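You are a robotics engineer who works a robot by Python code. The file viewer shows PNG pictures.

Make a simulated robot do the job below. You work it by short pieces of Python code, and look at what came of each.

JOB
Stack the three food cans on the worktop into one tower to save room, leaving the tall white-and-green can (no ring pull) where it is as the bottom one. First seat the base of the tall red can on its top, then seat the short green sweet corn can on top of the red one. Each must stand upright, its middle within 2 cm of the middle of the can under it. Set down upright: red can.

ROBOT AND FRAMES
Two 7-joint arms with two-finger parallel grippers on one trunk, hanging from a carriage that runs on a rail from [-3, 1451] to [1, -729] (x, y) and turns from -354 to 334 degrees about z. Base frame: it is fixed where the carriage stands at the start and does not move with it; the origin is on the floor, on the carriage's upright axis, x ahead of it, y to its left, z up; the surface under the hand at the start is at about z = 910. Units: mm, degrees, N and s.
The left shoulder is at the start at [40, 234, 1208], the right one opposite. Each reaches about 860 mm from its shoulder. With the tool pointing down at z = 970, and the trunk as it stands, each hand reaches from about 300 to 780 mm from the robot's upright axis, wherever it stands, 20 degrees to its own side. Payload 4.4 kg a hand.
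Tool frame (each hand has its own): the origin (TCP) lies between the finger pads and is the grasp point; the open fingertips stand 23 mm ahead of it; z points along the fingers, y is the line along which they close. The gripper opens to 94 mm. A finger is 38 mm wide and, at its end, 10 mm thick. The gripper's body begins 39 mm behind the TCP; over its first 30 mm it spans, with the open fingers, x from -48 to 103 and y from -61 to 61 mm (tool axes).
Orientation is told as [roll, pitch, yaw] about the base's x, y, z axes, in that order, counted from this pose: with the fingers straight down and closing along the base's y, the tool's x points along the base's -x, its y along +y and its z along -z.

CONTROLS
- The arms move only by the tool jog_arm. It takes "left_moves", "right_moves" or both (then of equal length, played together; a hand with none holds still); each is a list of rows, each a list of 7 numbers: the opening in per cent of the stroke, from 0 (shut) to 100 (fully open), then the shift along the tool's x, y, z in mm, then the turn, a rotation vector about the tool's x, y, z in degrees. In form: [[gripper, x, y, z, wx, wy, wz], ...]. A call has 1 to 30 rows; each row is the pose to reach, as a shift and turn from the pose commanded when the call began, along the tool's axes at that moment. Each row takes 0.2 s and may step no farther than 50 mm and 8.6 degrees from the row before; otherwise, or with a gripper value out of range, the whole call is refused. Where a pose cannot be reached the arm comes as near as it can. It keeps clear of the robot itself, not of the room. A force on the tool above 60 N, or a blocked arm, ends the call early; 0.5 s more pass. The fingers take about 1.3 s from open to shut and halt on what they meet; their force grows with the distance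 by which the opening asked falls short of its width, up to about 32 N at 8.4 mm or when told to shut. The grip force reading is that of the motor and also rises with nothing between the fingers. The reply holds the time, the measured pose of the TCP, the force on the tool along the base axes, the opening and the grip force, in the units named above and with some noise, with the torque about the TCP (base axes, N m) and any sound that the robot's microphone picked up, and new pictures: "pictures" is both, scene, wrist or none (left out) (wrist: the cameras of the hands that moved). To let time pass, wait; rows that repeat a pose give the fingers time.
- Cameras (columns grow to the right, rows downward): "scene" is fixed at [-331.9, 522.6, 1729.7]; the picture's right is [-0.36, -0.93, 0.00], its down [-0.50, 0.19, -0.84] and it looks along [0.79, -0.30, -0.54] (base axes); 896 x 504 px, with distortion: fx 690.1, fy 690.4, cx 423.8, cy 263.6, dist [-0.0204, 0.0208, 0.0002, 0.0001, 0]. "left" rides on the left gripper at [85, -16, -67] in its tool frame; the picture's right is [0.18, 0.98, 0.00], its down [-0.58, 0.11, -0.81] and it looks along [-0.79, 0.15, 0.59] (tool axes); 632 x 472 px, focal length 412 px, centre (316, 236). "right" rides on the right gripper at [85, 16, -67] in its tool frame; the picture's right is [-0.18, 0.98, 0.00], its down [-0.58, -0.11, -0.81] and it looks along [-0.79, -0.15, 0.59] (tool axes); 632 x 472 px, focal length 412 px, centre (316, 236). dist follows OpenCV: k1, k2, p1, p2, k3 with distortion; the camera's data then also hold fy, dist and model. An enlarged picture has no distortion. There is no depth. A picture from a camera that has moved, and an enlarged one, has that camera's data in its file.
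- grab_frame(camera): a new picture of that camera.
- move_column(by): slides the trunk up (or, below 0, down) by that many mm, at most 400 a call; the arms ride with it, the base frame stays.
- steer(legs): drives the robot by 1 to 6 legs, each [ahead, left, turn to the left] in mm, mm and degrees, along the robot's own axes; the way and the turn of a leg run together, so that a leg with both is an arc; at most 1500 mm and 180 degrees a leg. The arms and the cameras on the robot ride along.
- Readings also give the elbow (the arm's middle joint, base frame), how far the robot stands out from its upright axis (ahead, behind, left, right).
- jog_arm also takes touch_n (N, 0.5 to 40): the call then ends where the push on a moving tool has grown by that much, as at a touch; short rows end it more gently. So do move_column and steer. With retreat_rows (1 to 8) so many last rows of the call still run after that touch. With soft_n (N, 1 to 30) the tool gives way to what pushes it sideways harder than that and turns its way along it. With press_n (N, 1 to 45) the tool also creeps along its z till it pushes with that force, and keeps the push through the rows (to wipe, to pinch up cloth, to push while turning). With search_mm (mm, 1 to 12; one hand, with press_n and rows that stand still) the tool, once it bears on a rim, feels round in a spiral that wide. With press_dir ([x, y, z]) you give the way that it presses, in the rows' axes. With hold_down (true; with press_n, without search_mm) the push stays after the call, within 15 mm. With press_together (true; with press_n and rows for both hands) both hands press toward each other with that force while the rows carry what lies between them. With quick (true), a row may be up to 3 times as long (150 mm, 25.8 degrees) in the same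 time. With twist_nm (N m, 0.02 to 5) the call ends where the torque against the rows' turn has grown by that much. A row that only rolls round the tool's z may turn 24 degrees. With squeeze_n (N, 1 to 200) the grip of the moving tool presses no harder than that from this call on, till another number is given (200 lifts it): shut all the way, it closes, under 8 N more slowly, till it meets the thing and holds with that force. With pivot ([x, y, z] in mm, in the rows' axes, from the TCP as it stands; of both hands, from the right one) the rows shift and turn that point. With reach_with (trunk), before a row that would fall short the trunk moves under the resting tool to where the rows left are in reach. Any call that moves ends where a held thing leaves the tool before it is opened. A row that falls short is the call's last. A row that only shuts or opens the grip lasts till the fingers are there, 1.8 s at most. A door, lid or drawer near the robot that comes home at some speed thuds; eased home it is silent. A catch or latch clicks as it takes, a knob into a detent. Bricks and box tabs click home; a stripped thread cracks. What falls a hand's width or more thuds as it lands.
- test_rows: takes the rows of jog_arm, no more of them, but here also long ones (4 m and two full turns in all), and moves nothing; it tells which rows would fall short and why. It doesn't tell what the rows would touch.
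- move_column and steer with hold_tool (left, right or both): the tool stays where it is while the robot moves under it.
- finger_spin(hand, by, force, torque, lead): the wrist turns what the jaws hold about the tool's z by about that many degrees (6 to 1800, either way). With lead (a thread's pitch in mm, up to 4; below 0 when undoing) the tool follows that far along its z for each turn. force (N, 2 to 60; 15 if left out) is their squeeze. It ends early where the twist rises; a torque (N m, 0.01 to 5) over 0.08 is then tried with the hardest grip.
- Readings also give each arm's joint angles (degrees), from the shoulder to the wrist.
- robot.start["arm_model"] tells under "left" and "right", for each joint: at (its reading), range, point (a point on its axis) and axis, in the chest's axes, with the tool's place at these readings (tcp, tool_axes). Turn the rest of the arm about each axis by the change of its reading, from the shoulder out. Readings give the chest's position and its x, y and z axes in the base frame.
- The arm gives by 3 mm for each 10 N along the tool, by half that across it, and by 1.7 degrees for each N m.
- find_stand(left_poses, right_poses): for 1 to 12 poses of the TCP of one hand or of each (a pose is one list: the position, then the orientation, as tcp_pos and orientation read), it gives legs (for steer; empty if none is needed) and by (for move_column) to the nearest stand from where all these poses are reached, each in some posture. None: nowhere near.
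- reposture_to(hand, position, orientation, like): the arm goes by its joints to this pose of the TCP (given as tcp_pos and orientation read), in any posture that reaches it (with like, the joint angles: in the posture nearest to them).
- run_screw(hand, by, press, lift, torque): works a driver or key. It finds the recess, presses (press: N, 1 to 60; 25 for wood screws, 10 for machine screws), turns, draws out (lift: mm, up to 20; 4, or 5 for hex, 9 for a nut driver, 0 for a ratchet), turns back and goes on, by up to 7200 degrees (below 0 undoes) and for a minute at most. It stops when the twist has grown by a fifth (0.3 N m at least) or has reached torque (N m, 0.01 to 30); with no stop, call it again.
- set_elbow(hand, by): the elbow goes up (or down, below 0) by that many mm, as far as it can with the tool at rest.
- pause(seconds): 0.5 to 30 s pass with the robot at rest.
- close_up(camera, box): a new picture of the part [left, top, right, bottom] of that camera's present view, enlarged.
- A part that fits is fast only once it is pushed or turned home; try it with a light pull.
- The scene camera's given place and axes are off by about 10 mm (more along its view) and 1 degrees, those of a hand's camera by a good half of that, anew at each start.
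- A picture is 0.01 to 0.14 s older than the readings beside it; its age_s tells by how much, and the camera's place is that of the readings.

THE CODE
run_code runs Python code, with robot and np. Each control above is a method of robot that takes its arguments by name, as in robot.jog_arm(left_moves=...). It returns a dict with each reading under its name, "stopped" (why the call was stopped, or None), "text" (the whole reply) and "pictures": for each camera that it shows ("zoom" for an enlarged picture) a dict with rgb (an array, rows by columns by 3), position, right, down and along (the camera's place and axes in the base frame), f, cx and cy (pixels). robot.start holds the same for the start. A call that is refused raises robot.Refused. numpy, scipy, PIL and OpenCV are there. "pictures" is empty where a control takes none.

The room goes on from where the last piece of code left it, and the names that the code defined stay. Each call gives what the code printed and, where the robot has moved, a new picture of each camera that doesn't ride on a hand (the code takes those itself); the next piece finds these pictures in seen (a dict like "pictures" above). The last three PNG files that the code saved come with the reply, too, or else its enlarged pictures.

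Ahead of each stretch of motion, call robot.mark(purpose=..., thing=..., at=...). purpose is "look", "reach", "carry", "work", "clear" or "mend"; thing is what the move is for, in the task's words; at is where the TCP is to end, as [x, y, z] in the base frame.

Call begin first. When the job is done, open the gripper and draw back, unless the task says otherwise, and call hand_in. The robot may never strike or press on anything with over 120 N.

Request:
begin()

```text
The code runs in /workdir/runs/start0.
clock: 0.0
left_tcp_pos: [366.8, 398.6, 1292.2]
left_orientation: [0.0, 0.0, 0.0]
left_force: [0.3, -0.9, 0.7]
left_wrist_torque: [-0.03, 0.0, 0.0]
left_width: 94.2
left_gripper_force: 0.1
left_joint angles: [134.8, 72.8, -99.3, 113.0, 116.6, -115.2, 45.1]
left_elbow: [143.5, 579.4, 1302.2]
right_tcp_pos: [593.7, -56.1, 1216.3]
right_orientation: [0.1, 0.0, 0.0]
right_force: [0.8, -0.1, -0.1]
right_wrist_torque: [-0.01, -0.02, 0.03]
right_width: 94.0
right_gripper_force: 0.1
right_joint angles: [93.3, 12.7, -65.2, 71.0, 84.4, -115.2, 57.6]
right_elbow: [411.7, -286.7, 1240.9]
trunk travel left (down, up): [-425.0, 345.0]
robot x, y, heading: [1.4, 2.8, 0.1]
stands out: [648.0, 94.0, 656.0, 372.0]
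chest position: [0.6, 0.4, 1208.2]
chest axes: [[1.0, 0.0, 0.0], [0.0, 1.0, 0.0], [0.0, 0.0, 1.0]]
at 0 s; pictures: scene
```

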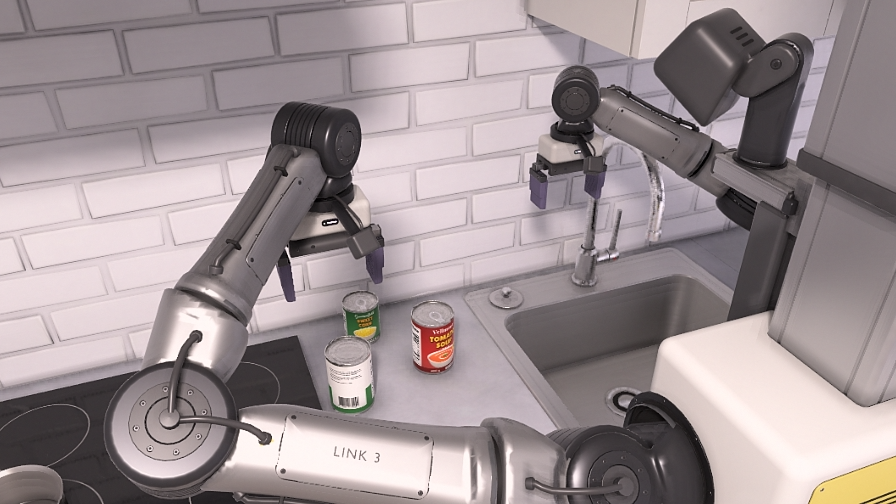

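```python
import numpy as np, cv2
from PIL import Image
print(robot.start.keys())
print(robot.start['arm_model'])
s=robot.start['pictures']['scene']
print({k:v for k,v in s.items() if k!='rgb'})
z=robot.close_up(camera='scene',box=[300,270,480,430])
print(z['text'])
Z0=z['pictures']['zoom']
print({k:v for k,v in Z0.items() if k!='rgb'},Z0['rgb'].shape)
Image.fromarray(Z0['rgb']).save('z0.png')
L0=robot.grab_frame(camera='left')['pictures']['left']
R0=robot.grab_frame(camera='right')['pictures']['right']
Image.fromarray(L0['rgb']).save('l0.png')
Image.fromarray(R0['rgb']).save('r0.png')
print({k:v for k,v in L0.items() if k!='rgb'})
print({k:v for k,v in R0.items() if k!='rgb'})
```

```text
dict_keys(['stopped', 'text', 'clock', 'left_tcp_pos', 'left_orientation', 'left_force', 'left_wrist_torque', 'left_width', 'left_gripper_force', 'left_joint angles', 'left_elbow', 'right_tcp_pos', 'right_orientation', 'right_force', 'right_wrist_torque', 'right_width', 'right_gripper_force', 'right_joint angles', 'right_elbow', 'trunk travel left (down, up)', 'robot x, y, heading', 'stands out', 'chest position', 'chest axes', 'pictures', 'arm_model'])
{'left': {'at': [134.8, 72.84, -99.29, 112.95, 116.64, -115.17, 45.07], 'range': [[-66.0, 170.0], [-23.0, 147.0], [-147.0, 147.0], [2.0, 144.0], [-164.0, 164.0], [-115.0, 115.0], [-172.0, 172.0]], 'point': [[40.0, 161.4, 0.0], [40.0, 234.3, 0.0], [63.5, 341.7, 23.4], [142.9, 583.1, 95.1], [225.0, 540.3, 152.0], [366.5, 398.5, 246.2], [366.5, 398.5, 191.2]], 'axis': [[0.0, -1.0, 0.0], [-0.7046, 0.0, 0.7096], [-0.2093, -0.9555, -0.2079], [0.5859, 0.0476, -0.809], [-0.6392, 0.6407, -0.4253], [-0.7079, -0.7063, 0.0], [0.0, 0.0, 1.0]], 'slides': [False, False, False, False, False, False, False], 'tcp': [366.5, 398.5, 84.2], 'tool_axes': [[-1.0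, -0.0001, 0.0], [-0.0001, 1.0, 0.0], [0.0, 0.0, -1.0]]}, 'right': {'at': [93.27, 12.74, -65.18, 70.97, 84.41, -115.16, 57.65], 'range': [[-66.0, 170.0], [-23.0, 147.0], [-147.0, 147.0], [2.0, 144.0], [-164.0, 164.0], [-115.0, 115.0], [-172.0, 172.0]], 'point': [[40.0, -161.4, 0.0], [40.0, -234.4, 0.0], [149.4, -259.1, 6.3], [410.2, -289.3, 34.3], [487.6, -225.1, 75.9], [594.6, -55.8, 170.0], [594.7, -55.8, 115.0]], 'axis': [[0.0, -1.0, 0.0], [0.0571, 0.0, -0.9984], [0.9738, -0.2206, 0.0557], [-0.1443, -0.4095, 0.9008], [0.4838, 0.765, 0.4252], [0.8451, -0.5346, 0.0004], [0.0003, -0.0003, -1.0]], 'slides': [False, False, False, False, False, False, False], 'tcp': [594.7, -55.9, 8.0], 'tool_axes': [[-1.0, -0.0006, -0.0003], [-0.0006, 1.0, -0.0003], [0.0003, -0.0003, -1.0]]}}
{'position': array([-331.9,  522.6, 1729.7]), 'right': array([-0.3593, -0.9332,  0.    ]), 'down': array([-0.5006,  0.1927, -0.844 ]), 'along': array([ 0.7876, -0.3032, -0.5364]), 'f': 690.1, 'cx': 423.8, 'cy': 263.6, 'fy': 690.4, 'dist': array([-0.0204,  0.0208,  0.0002,  0.0001,  0.    ]), 'model': 'radial', 'age_s': 0.099}
3.16 times; it has an f, cx and cy of its own
{'position': array([-331.9,  522.6, 1729.7]), 'right': array([-0.3593, -0.9332,  0.    ]), 'down': array([-0.5006,  0.1927, -0.844 ]), 'along': array([ 0.7876, -0.3032, -0.5364]), 'f': 2177.5, 'cx': 554.9, 'cy': -20.3, 'age_s': 0.099} (506, 896, 3)
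{'position': array([ 281.3,  383.1, 1359.2]), 'right': array([-1.838e-01,  9.830e-01,  4.000e-04]), 'down': array([0.5816, 0.1084, 0.8062]), 'along': array([ 0.7924,  0.1484, -0.5916]), 'f': 412.4, 'cx': 316.0, 'cy': 236.0, 'age_s': 0.076}
{'position': array([ 508.9,  -40. , 1282. ]), 'right': array([ 1.838e-01,  9.830e-01, -8.000e-04]), 'down': array([ 0.5821, -0.1083,  0.8059]), 'along': array([ 0.7921, -0.1486, -0.592 ]), 'f': 412.4, 'cx': 316.0, 'cy': 236.0, 'age_s': 0.096}
at 0 s; pictures: z0.png, l0.png, r0.png
```

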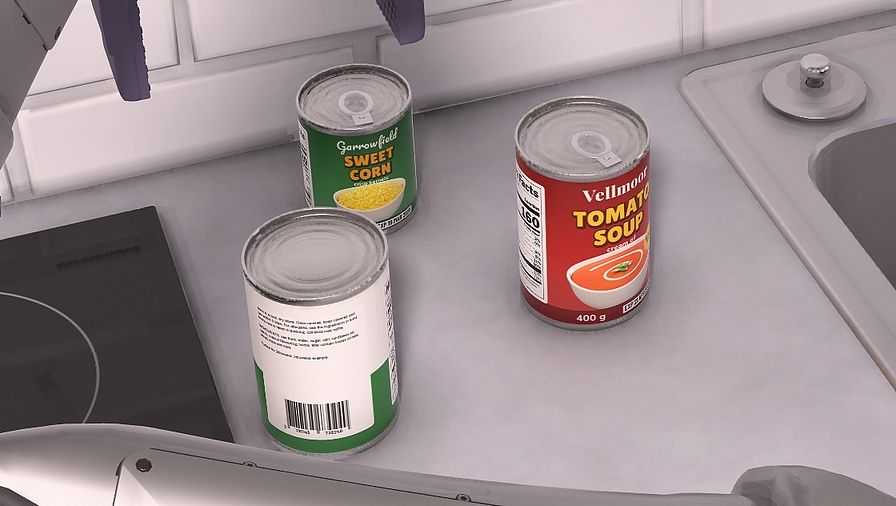

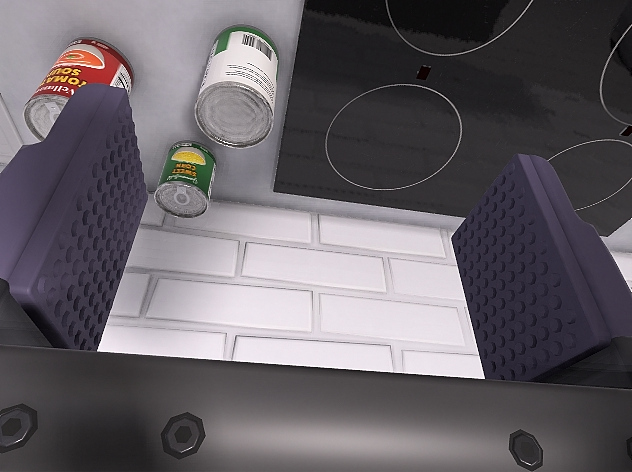

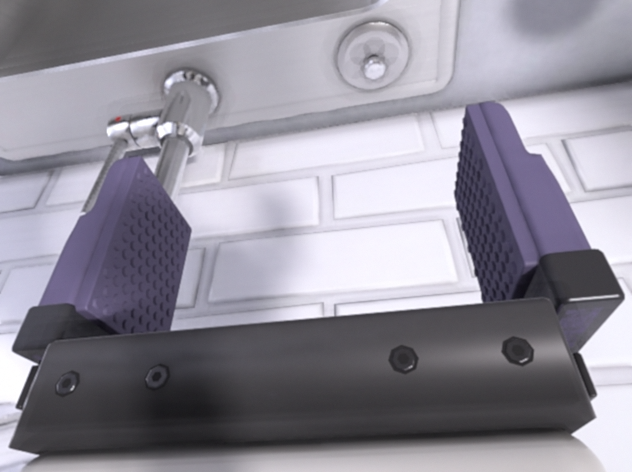

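```python
z=robot.close_up(camera='left',box=[0,10,300,234])
ZL=z['pictures']['zoom']; print({k:v for k,v in ZL.items() if k!='rgb'},ZL['rgb'].shape)
Image.fromarray(ZL['rgb']).save('zl.png')
z=robot.close_up(camera='scene',box=[315,280,470,420])
ZS=z['pictures']['zoom']; print({k:v for k,v in ZS.items() if k!='rgb'},ZS['rgb'].shape)
Image.fromarray(ZS['rgb']).resize((ZS['rgb'].shape[1]*2,ZS['rgb'].shape[0]*2),Image.LANCZOS).save('zs.png')
Image.fromarray(ZL['rgb']).resize((ZL['rgb'].shape[1]*2,ZL['rgb'].shape[0]*2),Image.LANCZOS).save('zl.png')
```

```text
{'position': array([ 281.3,  383.1, 1359.2]), 'right': array([-1.838e-01,  9.830e-01,  4.000e-04]), 'down': array([0.5816, 0.1084, 0.8062]), 'along': array([ 0.7924,  0.1484, -0.5916]), 'f': 868.8, 'cx': 665.7, 'cy': 476.2, 'age_s': 0.076} (472, 632, 3)
{'position': array([-331.9,  522.6, 1729.7]), 'right': array([-0.3593, -0.9332,  0.    ]), 'down': array([-0.5006,  0.1927, -0.844 ]), 'along': array([ 0.7876, -0.3032, -0.5364]), 'f': 2489.4, 'cx': 560.9, 'cy': -59.3, 'age_s': 0.099} (506, 896, 3)
at 0 s; pictures: zs.png, zl.png
```

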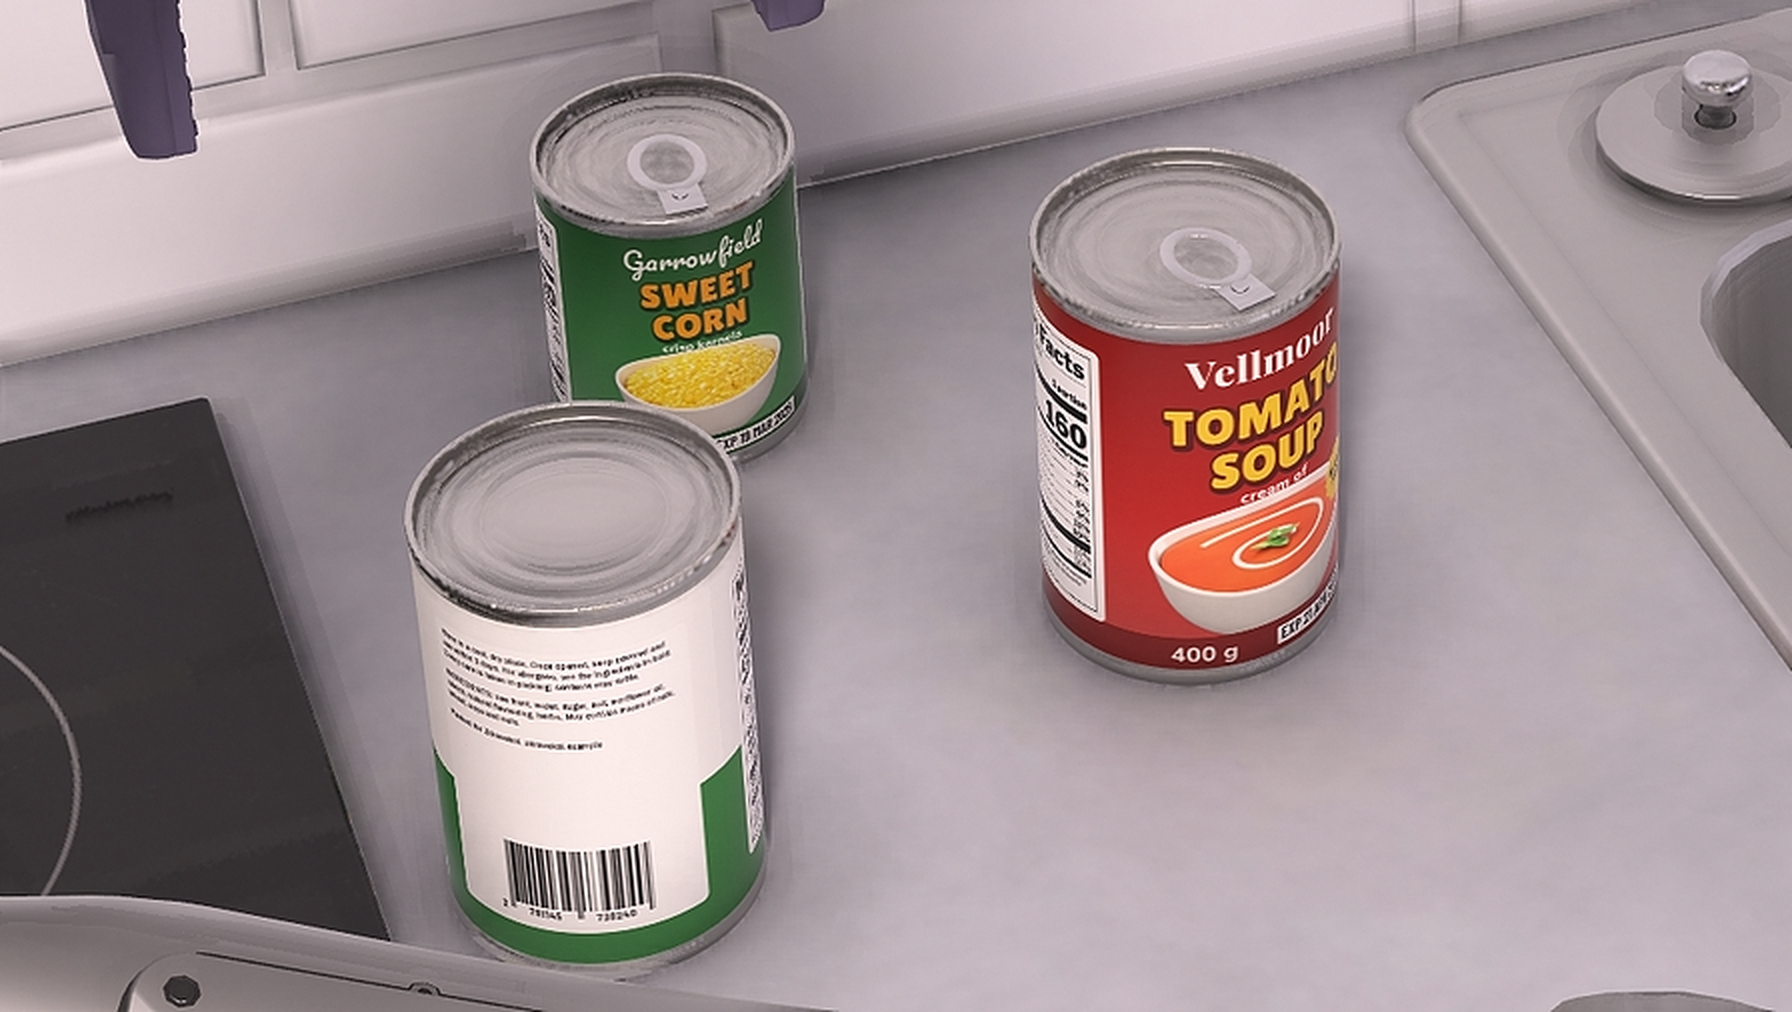

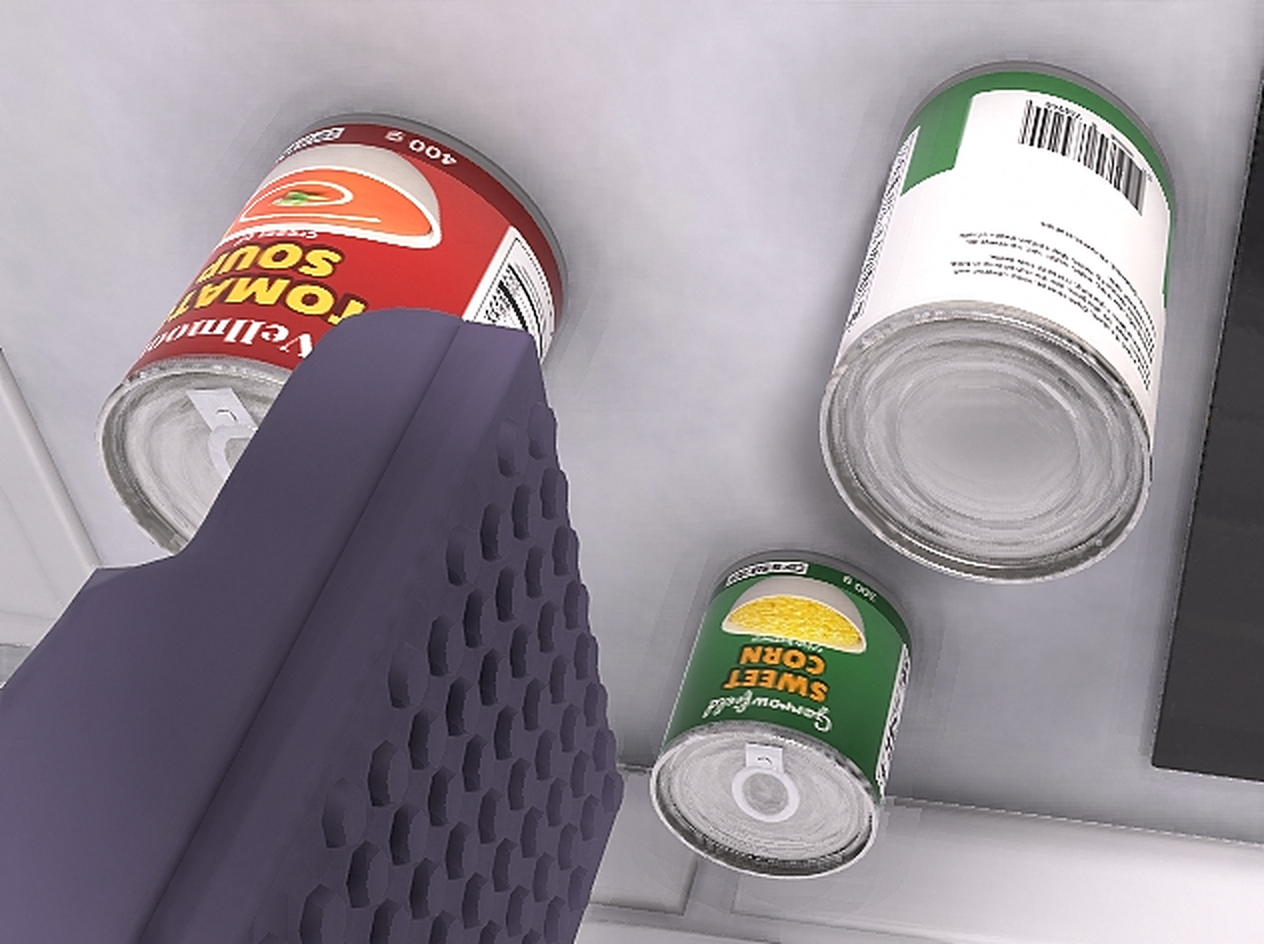

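```python
from scipy.optimize import least_squares
from scipy.spatial.transform import Rotation as Rot
def proj(c,P):
    P=np.atleast_2d(P)-c['position']
    x=P@c['right'];y=P@c['down'];w=P@c['along']
    return np.c_[c['cx']+c['f']*x/w,c['cy']+c['f']*y/w]
def ray(c,u,v):
    d=c['along']+c['right']*(u-c['cx'])/c['f']+c['down']*(v-c['cy'])/c['f']
    return d/np.linalg.norm(d)
def onz(c,u,v,z):
    d=ray(c,u,v);return c['position']+d*(z-c['position'][2])/d[2]
def tri(obs):
    A=np.zeros((3,3));b=np.zeros(3)
    for c,u,v in obs:
        d=ray(c,u,v);M=np.eye(3)-np.outer(d,d);A+=M;b+=M@c['position']
    p=np.linalg.solve(A,b)
    return p,[np.linalg.norm(np.cross(p-c['position'],ray(c,u,v))) for c,u,v in obs]
def circ(c,pts,z):
    P=np.array([onz(c,u,v,z)[:2] for u,v in pts])
    r=least_squares(lambda q:np.linalg.norm(P-q[:2],axis=1)-q[2],[*P.mean(0),35])
    return r.x.round(1),np.abs(r.fun).max().round(2)
h=lambda L:[((u-0.5)/2,(v-0.5)/2) for u,v in L]
D={
'white':dict(s_top=h([(404,522),(421,470),(480,421),(575,400),(660,412),(722,452),(741,497),(725,553),(660,598),(575,612),(480,598),(425,565)]),
  s_bot=h([(452,905),(490,950),(590,976),(680,960),(745,915),(767,860)]),
  l_top=h([(819,425),(838,362),(900,314),(965,301),(1050,322),(1125,385),(1154,462),(1130,535),(1070,575),(1000,584),(920,565),(845,502)]),
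  l_bot=h([(915,108),(960,71),(1020,59),(1085,72),(1145,120),(1175,185)])),
'red':dict(s_top=h([(1029,238),(1055,187),(1120,154),(1185,147),(1260,160),(1320,197),(1341,243),(1318,290),(1260,320),(1190,329),(1110,318),(1050,282)]),
  s_bot=h([(1043,605),(1075,651),(1130,678),(1190,686),(1260,673),(1320,635),(1338,595)]),
  l_top=h([(96,430),(110,392),(150,364),(210,355),(280,366),(105,478),(135,522),(165,553)]),
  l_bot=h([(320,121),(370,112),(440,125),(510,172),(555,230),(568,285)])),
'corn':dict(s_top=h([(530,160),(550,113),(605,80),(665,72),(730,82),(780,113),(796,150),(780,187),(730,217),(665,227),(600,220),(548,194)]),
  s_bot=h([(745,462),(785,440),(806,405)]),
  l_top=h([(650,785),(668,745),(710,724),(755,721),(815,738),(865,775),(880,815),(862,855),(820,876),(780,879),(720,866),(668,828)]),
  l_bot=h([(725,570),(760,551),(800,549),(850,562),(895,596),(912,635)]))}
for n,d in D.items():
    print(n)
    print(' bot s',circ(ZS,d['s_bot'],910),' l',circ(ZL,d['l_bot'],910))
    for z in (985,995,1005,1015,1025):
        print(' ',z,'s',circ(ZS,d['s_top'],z),' l',circ(ZL,d['l_top'],z))
print(tri([(ZS,666/2,163/2),(ZL,765/2,795/2)]))
print(tri([(ZS,1240/2,292/2),(ZL,222/2,410/2)]))
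```

```text
white
 bot s (array([515.7, 325.7,  37.6]), np.float64(0.32))  l (array([553.5, 352.1,  38.1]), np.float64(0.29))
  985 s (array([555.2, 317.9,  39.1]), np.float64(1.25))  l (array([582.5, 348.1,  44. ]), np.float64(1.11))
  995 s (array([543.2, 320.7,  38.5]), np.float64(1.23))  l (array([574.4, 349. ,  42.8]), np.float64(1.08))
  1005 s (array([531.3, 323.4,  38. ]), np.float64(1.22))  l (array([566.4, 349.9,  41.6]), np.float64(1.05))
  1015 s (array([519.4, 326.2,  37.5]), np.float64(1.2))  l (array([558.3, 350.9,  40.5]), np.float64(1.02))
  1025 s (array([507.5, 328.9,  37. ]), np.float64(1.18))  l (array([550.3, 351.8,  39.3]), np.float64(0.99))
red
 bot s (array([558.3, 162.1,  37.4]), np.float64(0.41))  l (array([597.8, 184.6,  37.1]), np.float64(0.41))
  985 s (array([601.3, 146.5,  38.7]), np.float64(0.79))  l (array([633.8, 165.3,  47. ]), np.float64(0.24))
  995 s (array([588.8, 151.6,  38.2]), np.float64(0.78))  l (array([624.4, 171.1,  45.7]), np.float64(0.23))
  1005 s (array([576.2, 156.6,  37.7]), np.float64(0.77))  l (array([614.9, 176.9,  44.5]), np.float64(0.23))
  1015 s (array([563.7, 161.7,  37.1]), np.float64(0.76))  l (array([605.5, 182.7,  43.2]), np.float64(0.22))
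  1025 s (array([551.2, 166.7,  36.6]), np.float64(0.75))  l (array([596.1, 188.6,  42. ]), np.float64(0.21))
corn
 bot s (array([672.9, 255.1,  28.1]), np.float64(0.0))  l (array([726.4, 282.9,  34. ]), np.float64(0.13))
  985 s (array([684.7, 257.8,  34.4]), np.float64(1.21))  l (array([735.9, 280.7,  37.9]), np.float64(1.88))
  995 s (array([671. , 261.4,  33.9]), np.float64(1.2))  l (array([723.8, 283.4,  36.9]), np.float64(1.83))
  1005 s (array([657.4, 264.9,  33.4]), np.float64(1.18))  l (array([711.6, 286.1,  35.9]), np.float64(1.78))
  1015 s (array([643.7, 268.5,  33. ]), np.float64(1.16))  l (array([699.5, 288.9,  34.9]), np.float64(1.73))
  1025 s (array([630.1, 272. ,  32.5]), np.float64(1.15))  l (array([687.3, 291.6,  33.9]), np.float64(1.68))
(array([858.66532068, 231.90683826, 865.06993558]), [np.float64(21.064455666123386), np.float64(21.064455666123557)])
(array([685.83173989,  96.95686289, 892.24611793]), [np.float64(1.8806209623543366), np.float64(1.8806209623541288)])
at 0 s; pictures: none, as the robot has not moved
```

```python
def Rtool(o):
    return Rot.from_euler('xyz',o,degrees=True).as_matrix()@np.diag([-1,1,-1.])
st=robot.start
def draw(c,pts,name,sc=2,col=(255,0,0),im=None):
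    if im is None: im=cv2.resize(c['rgb'],None,fx=sc,fy=sc,interpolation=cv2.INTER_CUBIC)
    for u,v in proj(c,pts):
        cv2.circle(im,(int(round(u*sc*4)),int(round(v*sc*4))),8,col,-1,cv2.LINE_AA,2)
    if name: Image.fromarray(im).save(name)
    return im
def tips(hand,r):
    R=Rtool(r[hand+'_orientation']);p=np.array(r[hand+'_tcp_pos']);w=r[hand+'_width']/2
    return np.array([p+R@np.array([x,s*y,23]) for s in(-1,1) for x in(-19,19) for y in (w,w+10)])
ZA=robot.close_up(camera='scene',box=[255,215,415,305])['pictures']['zoom']
ZB=robot.close_up(camera='scene',box=[495,135,645,220])['pictures']['zoom']
draw(ZA,tips('left',st),'a.png');draw(ZB,tips('right',st),'b.png')
draw(L0,tips('left',st),'c.png')
print('wall L',[onz(L0,u,v,910).round() for u,v in [(150,192),(215,201),(300,211),(440,227)]])
print('wall S',[onz(ZS,u/2,v/2,910).round() for u,v in [(0,366),(500,256),(830,183),(1400,58)]])
print('wall R',[onz(R0,u,v,910).round() for u,v in [(10,178),(240,141),(450,108),(630,77)]])
print('plug',onz(R0,373,56,915),onz(ZS,1710/2,130/2,915))
print('hob corner',onz(ZL,1155/2,766/2,914),onz(ZS,207/2,399/2,914))
```

```text
wall L [array([814., 212., 910.]), array([818., 314., 910.]), array([817., 456., 910.]), array([816., 709., 910.])]
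wall S [array([755., 424., 910.]), array([754., 287., 910.]), array([754., 192., 910.]), array([753.,  18., 910.])]
wall R [array([ 812., -495.,  910.]), array([ 808., -186.,  910.]), array([805.,  50., 910.]), array([800., 224., 910.])]
plug [727.97952577 -26.5716953  915.        ] [682.21971816 -46.06720977 915.        ]
hob corner [772.81275391 407.37661012 914.        ] [715.68773473 376.61598285 914.        ]
at 0 s; pictures: a.png, b.png, c.png
```

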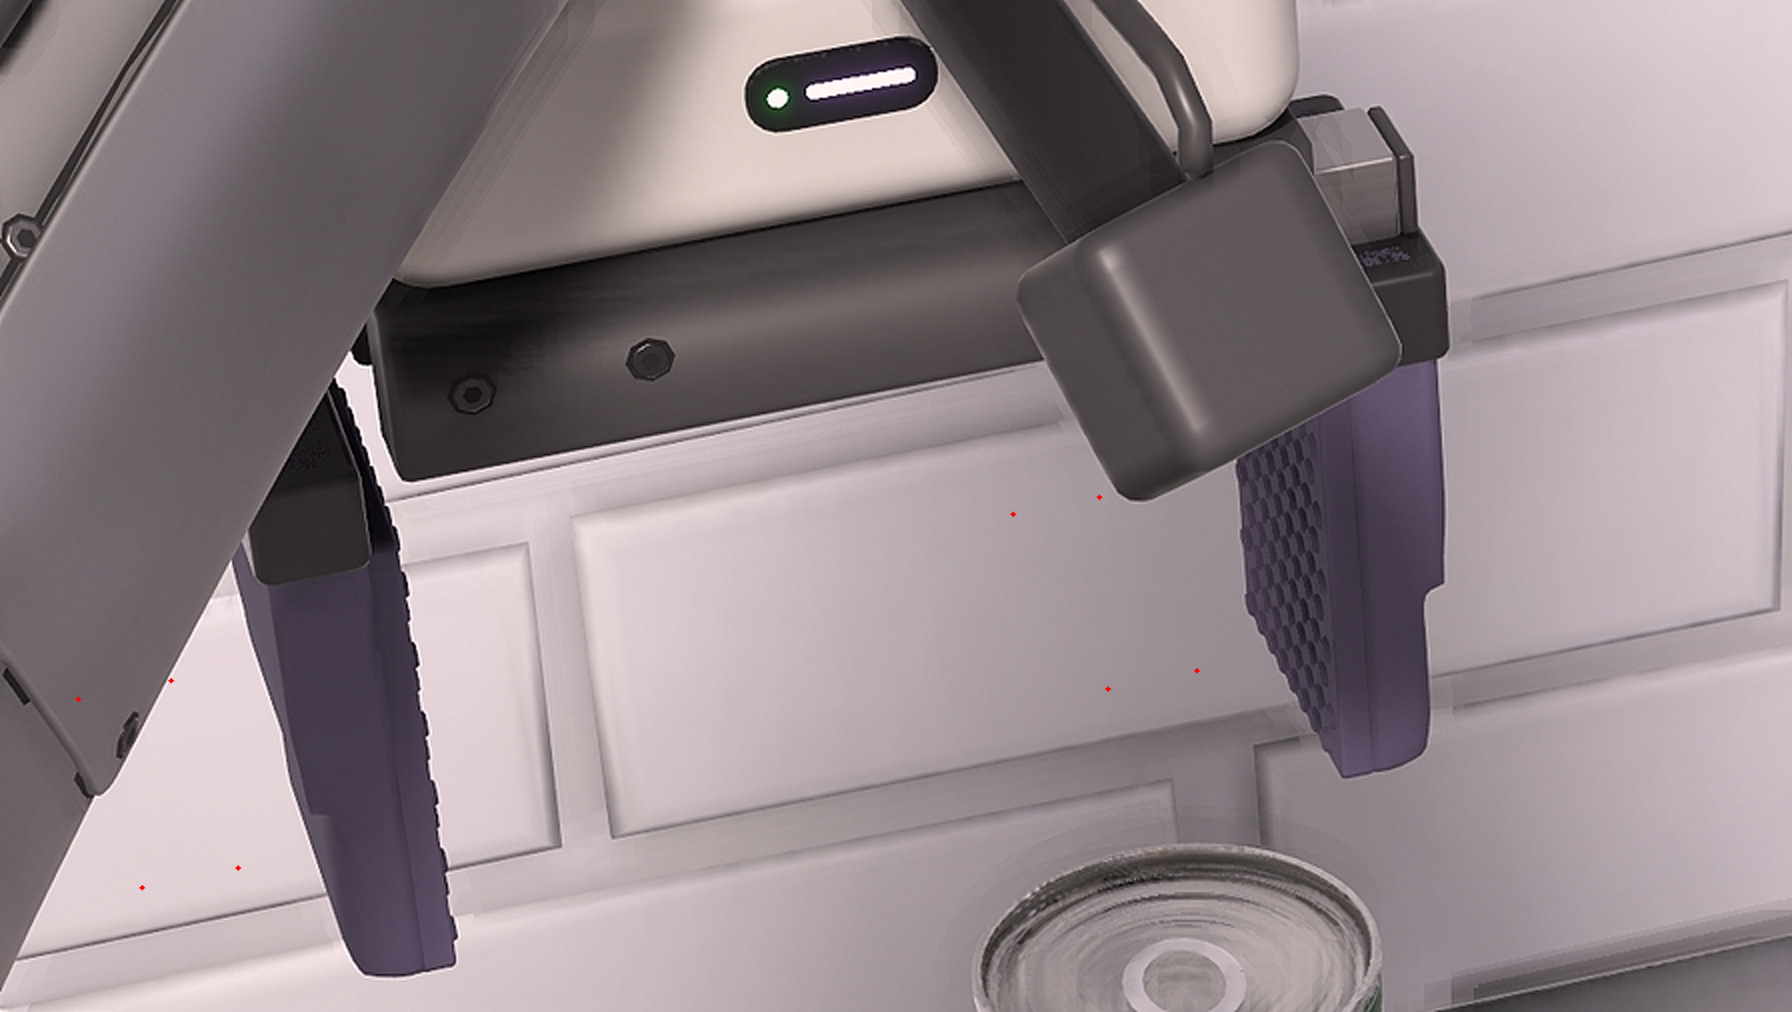

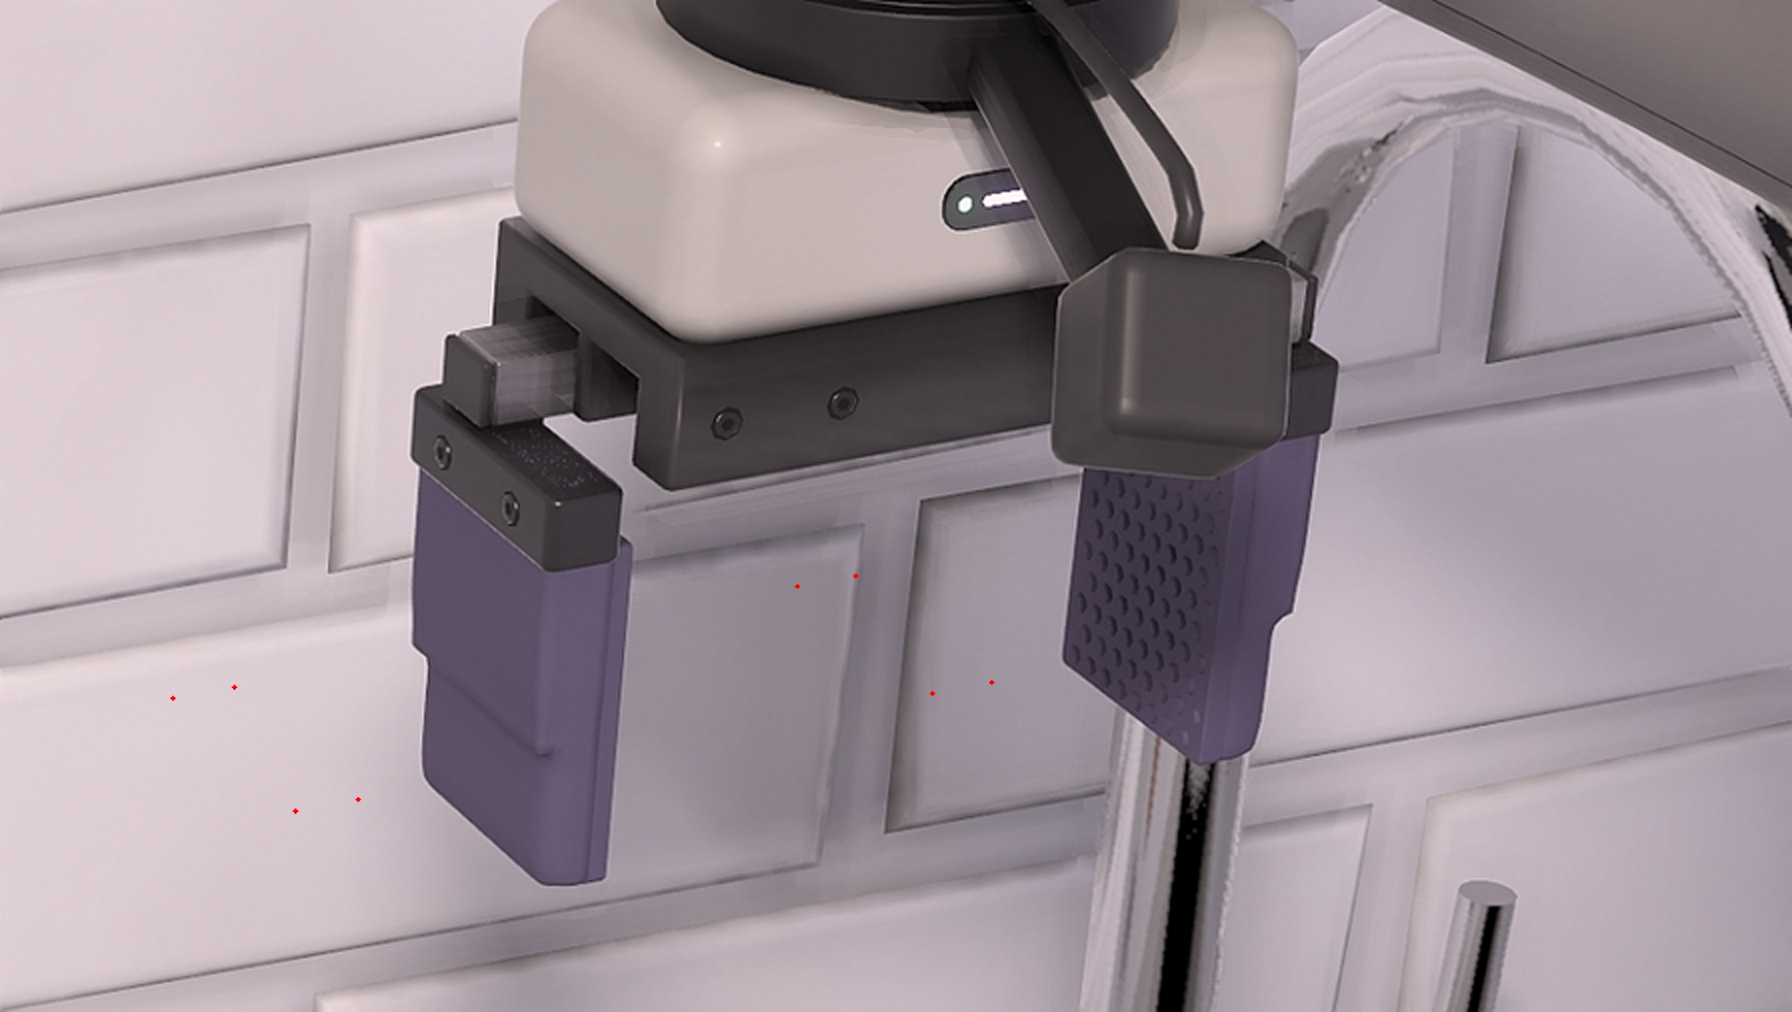

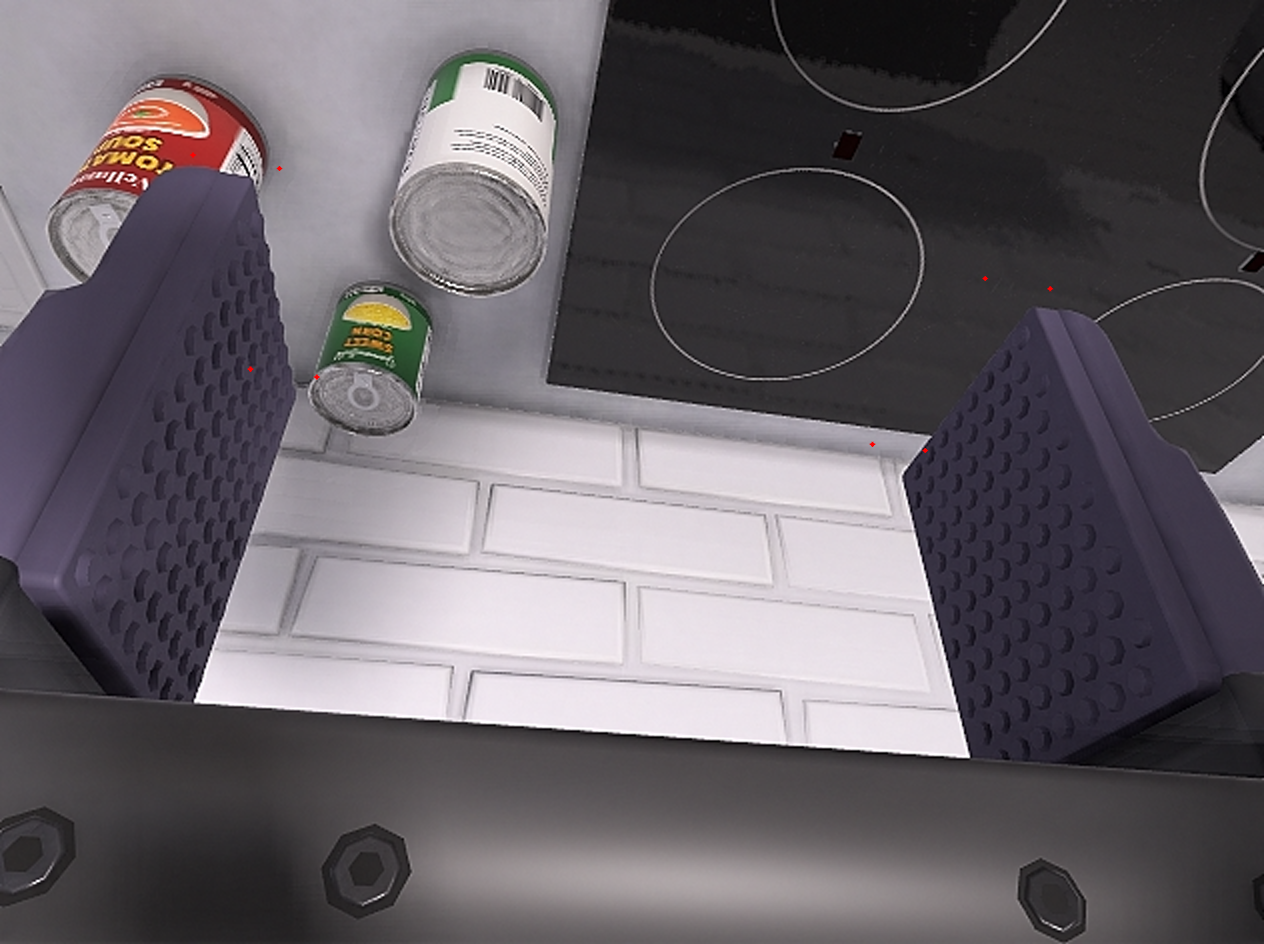

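```python
RT=robot.close_up(camera='right',box=[100,80,520,260])['pictures']['zoom']
Image.fromarray(cv2.resize(RT['rgb'],None,fx=2,fy=2,interpolation=cv2.INTER_CUBIC)).save('a.png')
def corr(c,q):
    # q: shift (camera axes, mm), rotation (camera axes, deg)
    B=np.c_[c['right'],c['down'],c['along']]
    U,_,Vt=np.linalg.svd(B);B=U@Vt
    B2=B@Rot.from_rotvec(q[3:6],degrees=True).as_matrix()
    d=dict(c);d['position']=c['position']+B@q[:3];d['right'],d['down'],d['along']=B2.T
    return d
def circ_res(c,pts,x,y,z,r):
    # approx pixel distance of points to projected circle
    out=[]
    for u,v in pts:
        P=onz(c,u,v,z);d=P[:2]-[x,y];a=np.arctan2(d[1],d[0])
        Q=proj(c,[[x+r*np.cos(a+e),y+r*np.sin(a+e),z] for e in(0,1e-3)])
        t=Q[1]-Q[0];t/=np.linalg.norm(t)
        out.append(t[0]*(v-Q[0,1])-t[1]*(u-Q[0,0]))
    return np.array(out)
FT=[('S',ZA,'left',st,[(1,1,455/2,965/2),(1,-1,1345/2,777/2),(-1,-1,1246/2,605/2)],2.5),
    ('S',ZB,'right',st,[(1,1,605/2,880/2),(1,-1,1200/2,762/2),(-1,-1,1063/2,660/2)],2.5),
    ('L',L0,'left',st,[(1,-1,125,89),(-1,-1,148.5,194),(1,1,516,154),(-1,1,451.5,235)],1.5),
    ('R',R0,'right',st,[(1,-1,141,157),(-1,-1,191,229),(1,1,467,106),(-1,1,455,190)],2.5)]
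CI=[]
for n,d in D.items():
    CI+=[('S',ZS,n,'top',d['s_top'],1.),('S',ZS,n,'bot',d['s_bot'],2.),('L',ZL,n,'top',d['l_top'],1.),('L',ZL,n,'bot',d['l_bot'],1.5)]
WL=[('L',L0,[(215,201),(300,211),(440,227)],1.),('S',ZS,[(0,183),(250,128),(415,91.5),(700,29)],2.),('R',R0,[(10,178),(240,141),(450,108),(630,77)],2.)]
PT={'hob':([('L',ZL,1155/2,766/2),('S',ZS,207/2,399/2)],[770,400,914]),
    'plug':([('R',R0,374.5,68),('S',ZS,1716/2,76/2)],[730,-26,935])}
names=['white','red','corn']
def unpack(p):
    Q={'S':p[0:6],'L':p[6:12],'R':p[12:18]}
    C={n:p[18+4*i:22+4*i] for i,n in enumerate(names)}
    return Q,C,p[30],p[31:33],p[33:36],p[36:].reshape(-1,3)
EXTRA=[]
def resid(p):
    Q,C,z0,W,F,PP=unpack(p);r=[]
    r+=list(Q['S']/[10,10,15,1,1,1])+list(Q['L']/[4,4,4,.6,.6,.6])+list(Q['R']/[4,4,4,.6,.6,.6])
    r+=[(z0-910)/4,(F[0]-19)/1,F[1]/1,(F[2]-23)/1,W[1]/0.005]
    for k,c,hand,rd,pts,s in FT:
        cc=corr(c,Q[k]);R=Rtool(rd[hand+'_orientation']);t=np.array(rd[hand+'_tcp_pos'])
        for sx,sy,u,v in pts:
            r+=list((proj(cc,t+R@np.array([sx*F[0],sy*(rd[hand+'_width']/2+F[1]),F[2]]))[0]-[u,v])/s)
    for k,c,n,w,pts,s in CI:
        x,y,rr,hh=C[n]
        r+=list(circ_res(corr(c,Q[k]),pts,x,y,z0+(hh if w=='top' else 1.5),rr)/s)
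    for k,c,pts,s in WL:
        cc=corr(c,Q[k])
        for u,v in pts:
            P=onz(cc,u,v,z0);r.append((P[0]-W[0]-W[1]*P[1])/(2*s))
    for (n,(obs,_)),P in zip(PT.items(),PP):
        for k,c,u,v in obs: r+=list((proj(corr(c,Q[k]),P)[0]-[u,v])/2)
    for f in EXTRA: r+=list(f(Q,C,z0))
    return np.array(r)
p0=np.r_[np.zeros(18),555,350,37.5,112,598,185,37.5,112,722,283,34,85,910,810,0,19,0,23,np.ravel([v[1] for v in PT.values()])]
def solve(p0):
    s=least_squares(resid,p0,loss='soft_l1',f_scale=2)
    Q,C,z0,W,F,PP=unpack(s.x)
    sd=np.sqrt(np.diag(np.linalg.inv(s.jac.T@s.jac)))
    np.set_printoptions(suppress=True,precision=2,linewidth=150)
    print(Q);print(C);print(z0,W,F,PP);print('rms',np.sqrt(np.mean(s.fun**2)),'max',np.abs(s.fun).max(),'sd',sd[18:31])
    return s.x
pS=solve(p0)
```

```text
{'S': array([-6.27, -7.02, 10.31,  0.23, -1.35, -0.14]), 'L': array([-2.1 , -1.67,  9.73,  1.38,  0.31, -0.51]), 'R': array([  2.47,   0.89, -10.17,   0.92,   0.09,   0.35])}
{'white': array([543.79, 351.43,  37.83, 109.63]), 'red': array([588.79, 188.55,  37.35, 110.31]), 'corn': array([709.78, 286.8 ,  34.57,  80.54])}
909.9436471760457 [792.97  -0.01] [17.98  0.89 22.99] [[750.71 406.03 912.3 ]
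 [719.8  -20.12 932.23]]
rms 1.0199600541959082 max 4.061588339754655 sd [1.65 0.71 0.23 0.94 1.98 0.68 0.26 0.84 2.63 0.94 0.26 0.71 2.64]
at 0 s; pictures: a.png
```

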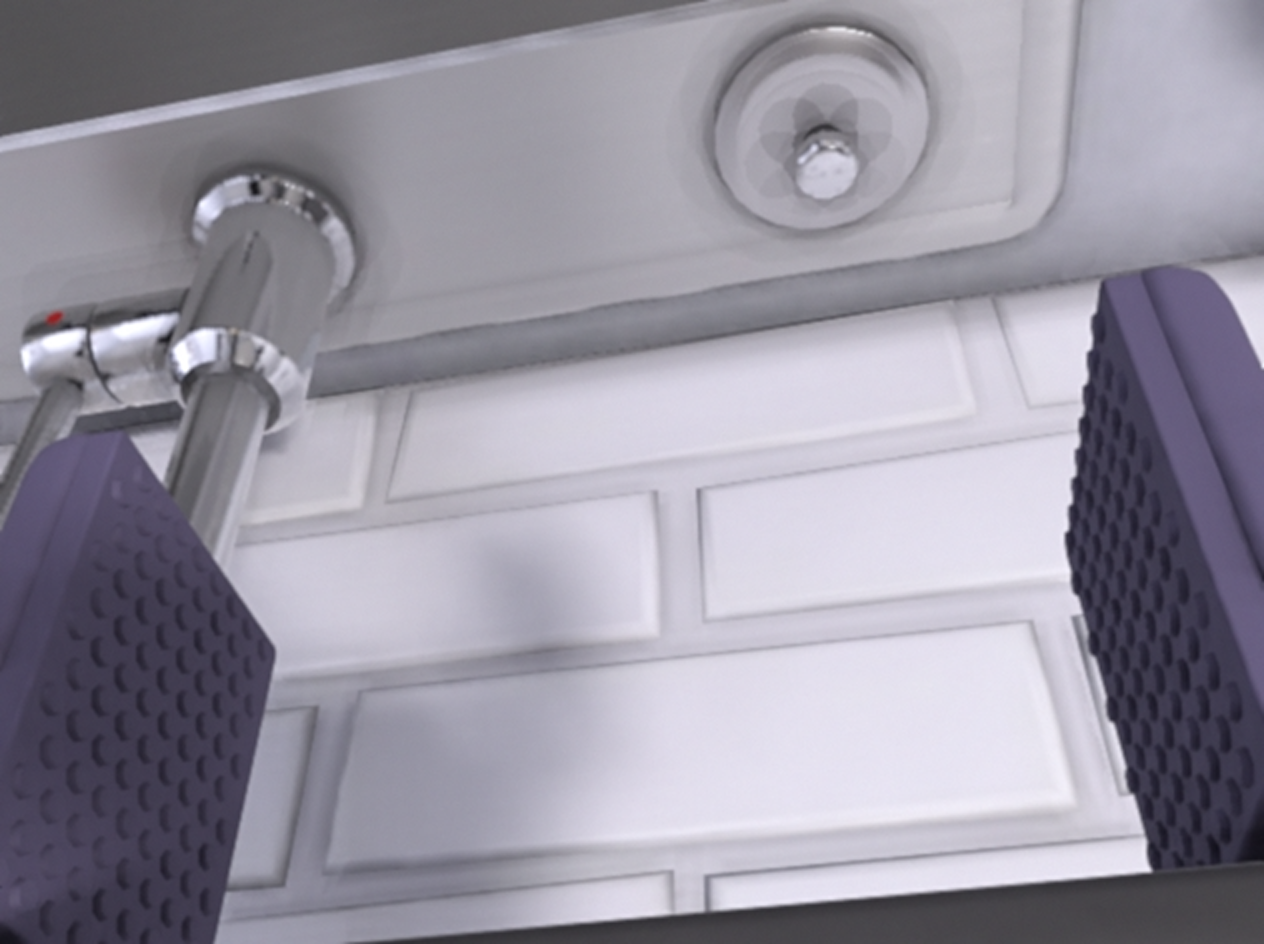

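```python
from scipy.interpolate import CubicSpline, PchipInterpolator
def row(p0,R0_,p,R,g):
    return [float(g),*map(float,R0_.T@(np.array(p)-p0)),*map(float,Rot.from_matrix(R0_.T@R).as_rotvec(degrees=True))]
O=[0,-15,30]; RO=Rtool(O); print(RO)
p_=np.array(st['right_tcp_pos']);R_=Rtool(st['right_orientation'])
W=[(589,188.5,1065),(589,188.5,1002),(589,188.5,1130),(544,351.4,1130),(544,351.4,1112),(544,351.4,1180),(710,287,1170),(710,287,1040),(710,287,974),(700,287,1200),(544,351.4,1215),(544,351.4,1195),(544,351.4,1260),(470,280,1270)]
rows=[row(p_,R_,np.array(w)-[0,300,0],RO,100) for w in W]
print(robot.test_rows(right_moves=rows)['text'])
print(robot.find_stand(right_poses=[[*w,*O] for w in W[1:13]])['text'])
```

```text
[[-0.84 -0.5   0.22]
 [-0.48  0.87  0.13]
 [-0.26  0.   -0.97]]
every row is in reach
legs: [[-0.1, 76.7, 0.0], [0.0, 0.0, 60.0]]
by: 0.0
at 0 s; pictures: scene
```

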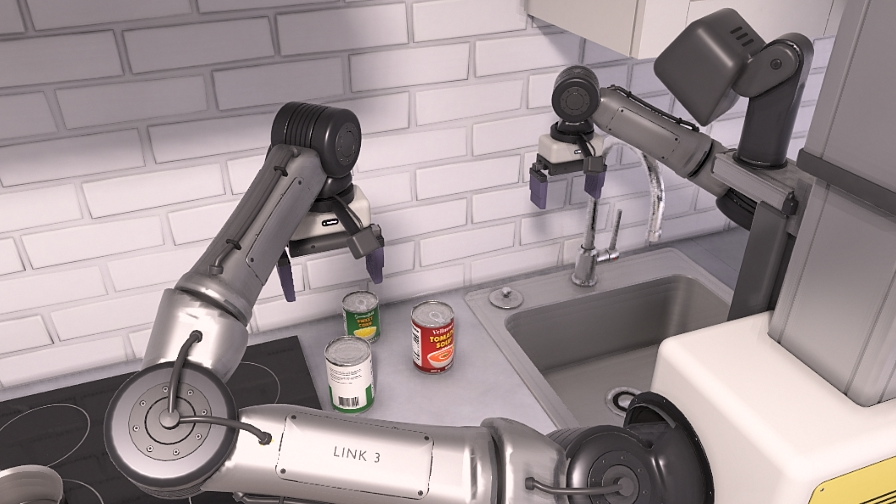

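```python
rows=[row(p_,R_,np.array(w)-[0,265,0],RO,100) for w in W]
t=robot.test_rows(right_moves=rows)['text'];print(t)
if 'every row' in t:
    robot.mark(purpose='reach',thing='tall red can',at=[594,224,1216])
    r1=robot.steer(legs=[[0,280,0]]);print(r1['text'])
    R1=robot.grab_frame(camera='right')['pictures']['right']
    L1=robot.grab_frame(camera='left')['pictures']['left']
    Image.fromarray(R1['rgb']).save('a.png');Image.fromarray(L1['rgb']).save('b.png')
```

```text
every row is in reach
clock: 1.8
left_tcp_pos: [365.6, 687.5, 1293.4]
left_orientation: [0.0, 0.0, 0.1]
left_force: [0.9, 0.0, 0.0]
left_wrist_torque: [-0.06, -0.02, -0.02]
left_width: 94.2
left_gripper_force: 0.1
left_joint angles: [134.8, 72.9, -99.3, 112.9, 116.7, -115.1, 45.0]
left_elbow: [143.5, 870.0, 1303.0]
right_tcp_pos: [594.4, 232.6, 1215.0]
right_orientation: [0.1, 0.0, 0.1]
right_force: [0.4, 0.2, -0.5]
right_wrist_torque: [-0.05, 0.0, 0.0]
right_width: 94.0
right_gripper_force: 0.0
right_joint angles: [93.3, 12.7, -65.2, 70.9, 84.4, -115.2, 57.6]
right_elbow: [413.2, -2.8, 1244.6]
trunk travel left (down, up): [-425.0, 345.0]
robot x, y, heading: [-1.3, 284.8, 0.0]
stands out: [648.0, 94.0, 657.0, 370.0]
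chest position: [0.4, 287.5, 1208.0]
chest axes: [[1.0, 0.0015, 0.0], [-0.0015, 1.0, 0.0018], [0.0, -0.0018, 1.0]]
at 2 s; pictures: scene, a.png, b.png
```

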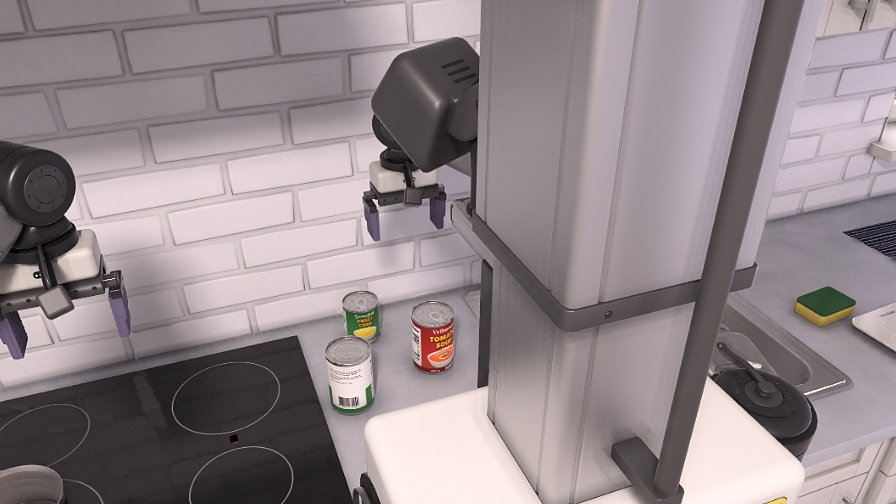

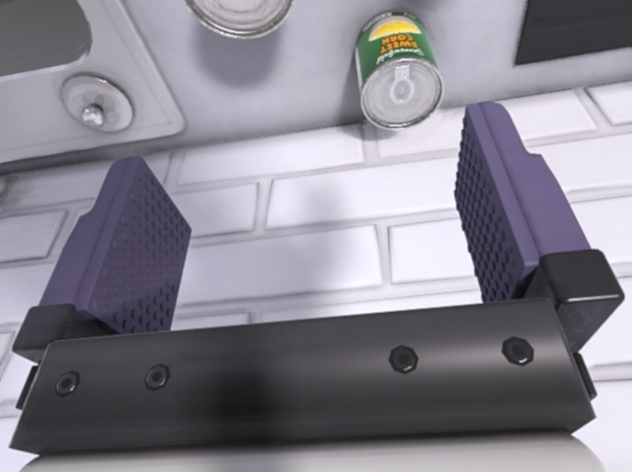

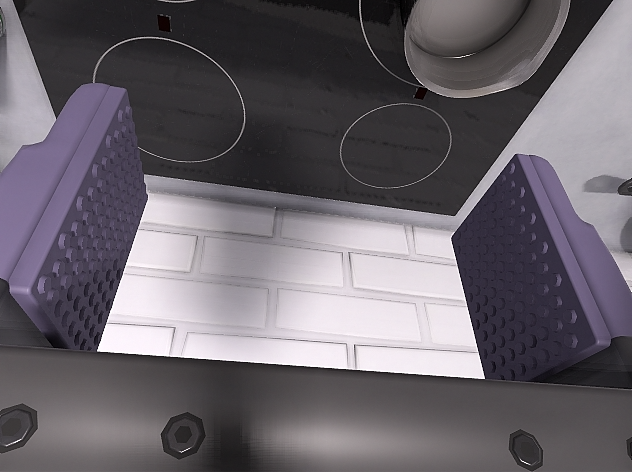

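```python
def show(c,name,sc=2,marks=None):
    im=cv2.resize(c['rgb'],None,fx=sc,fy=sc,interpolation=cv2.INTER_CUBIC)
    if marks is not None:
        for u,v in marks: cv2.circle(im,(int(round(u*sc*4)),int(round(v*sc*4))),5,(255,0,255),-1,cv2.LINE_AA,2)
    Image.fromarray(im).save(name)
def rims(c,k,which=names,n=24,p=None):
    Q,C,z0,W,F,PP=unpack(pS if p is None else p);cc=corr(c,Q[k]);a=np.linspace(0,2*np.pi,n,endpoint=False);o=[]
    for nm in which:
        x,y,r,hh=C[nm]
        for z in(z0+1.5,z0+hh): o.append(proj(cc,np.c_[x+r*np.cos(a),y+r*np.sin(a),z+0*a]))
    return np.vstack(o)
z=robot.close_up(camera='right',box=[170,0,530,150]);print(z.keys());ZR1=z['pictures']['zoom'];print(ZR1['position'],R1['position'])
show(ZR1,'a.png',2,rims(ZR1,'R'))
ZC=robot.close_up(camera='scene',box=[335,165,485,250])['pictures']['zoom']
ZD=robot.close_up(camera='scene',box=[0,280,150,365])['pictures']['zoom']
Q=unpack(pS)[0]
show(ZC,'b.png',2,proj(corr(ZC,Q['S']),tips('right',r1)))
show(ZD,'c.png',2,proj(corr(ZD,Q['S']),tips('left',r1)))
```

```text
dict_keys(['stopped', 'text', '1.76 times; it has an f, cx and cy of its own', 'pictures'])
[ 509.6  248.1 1282. ] [ 509.6  248.1 1282. ]
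at 2 s; pictures: a.png, b.png, c.png
```

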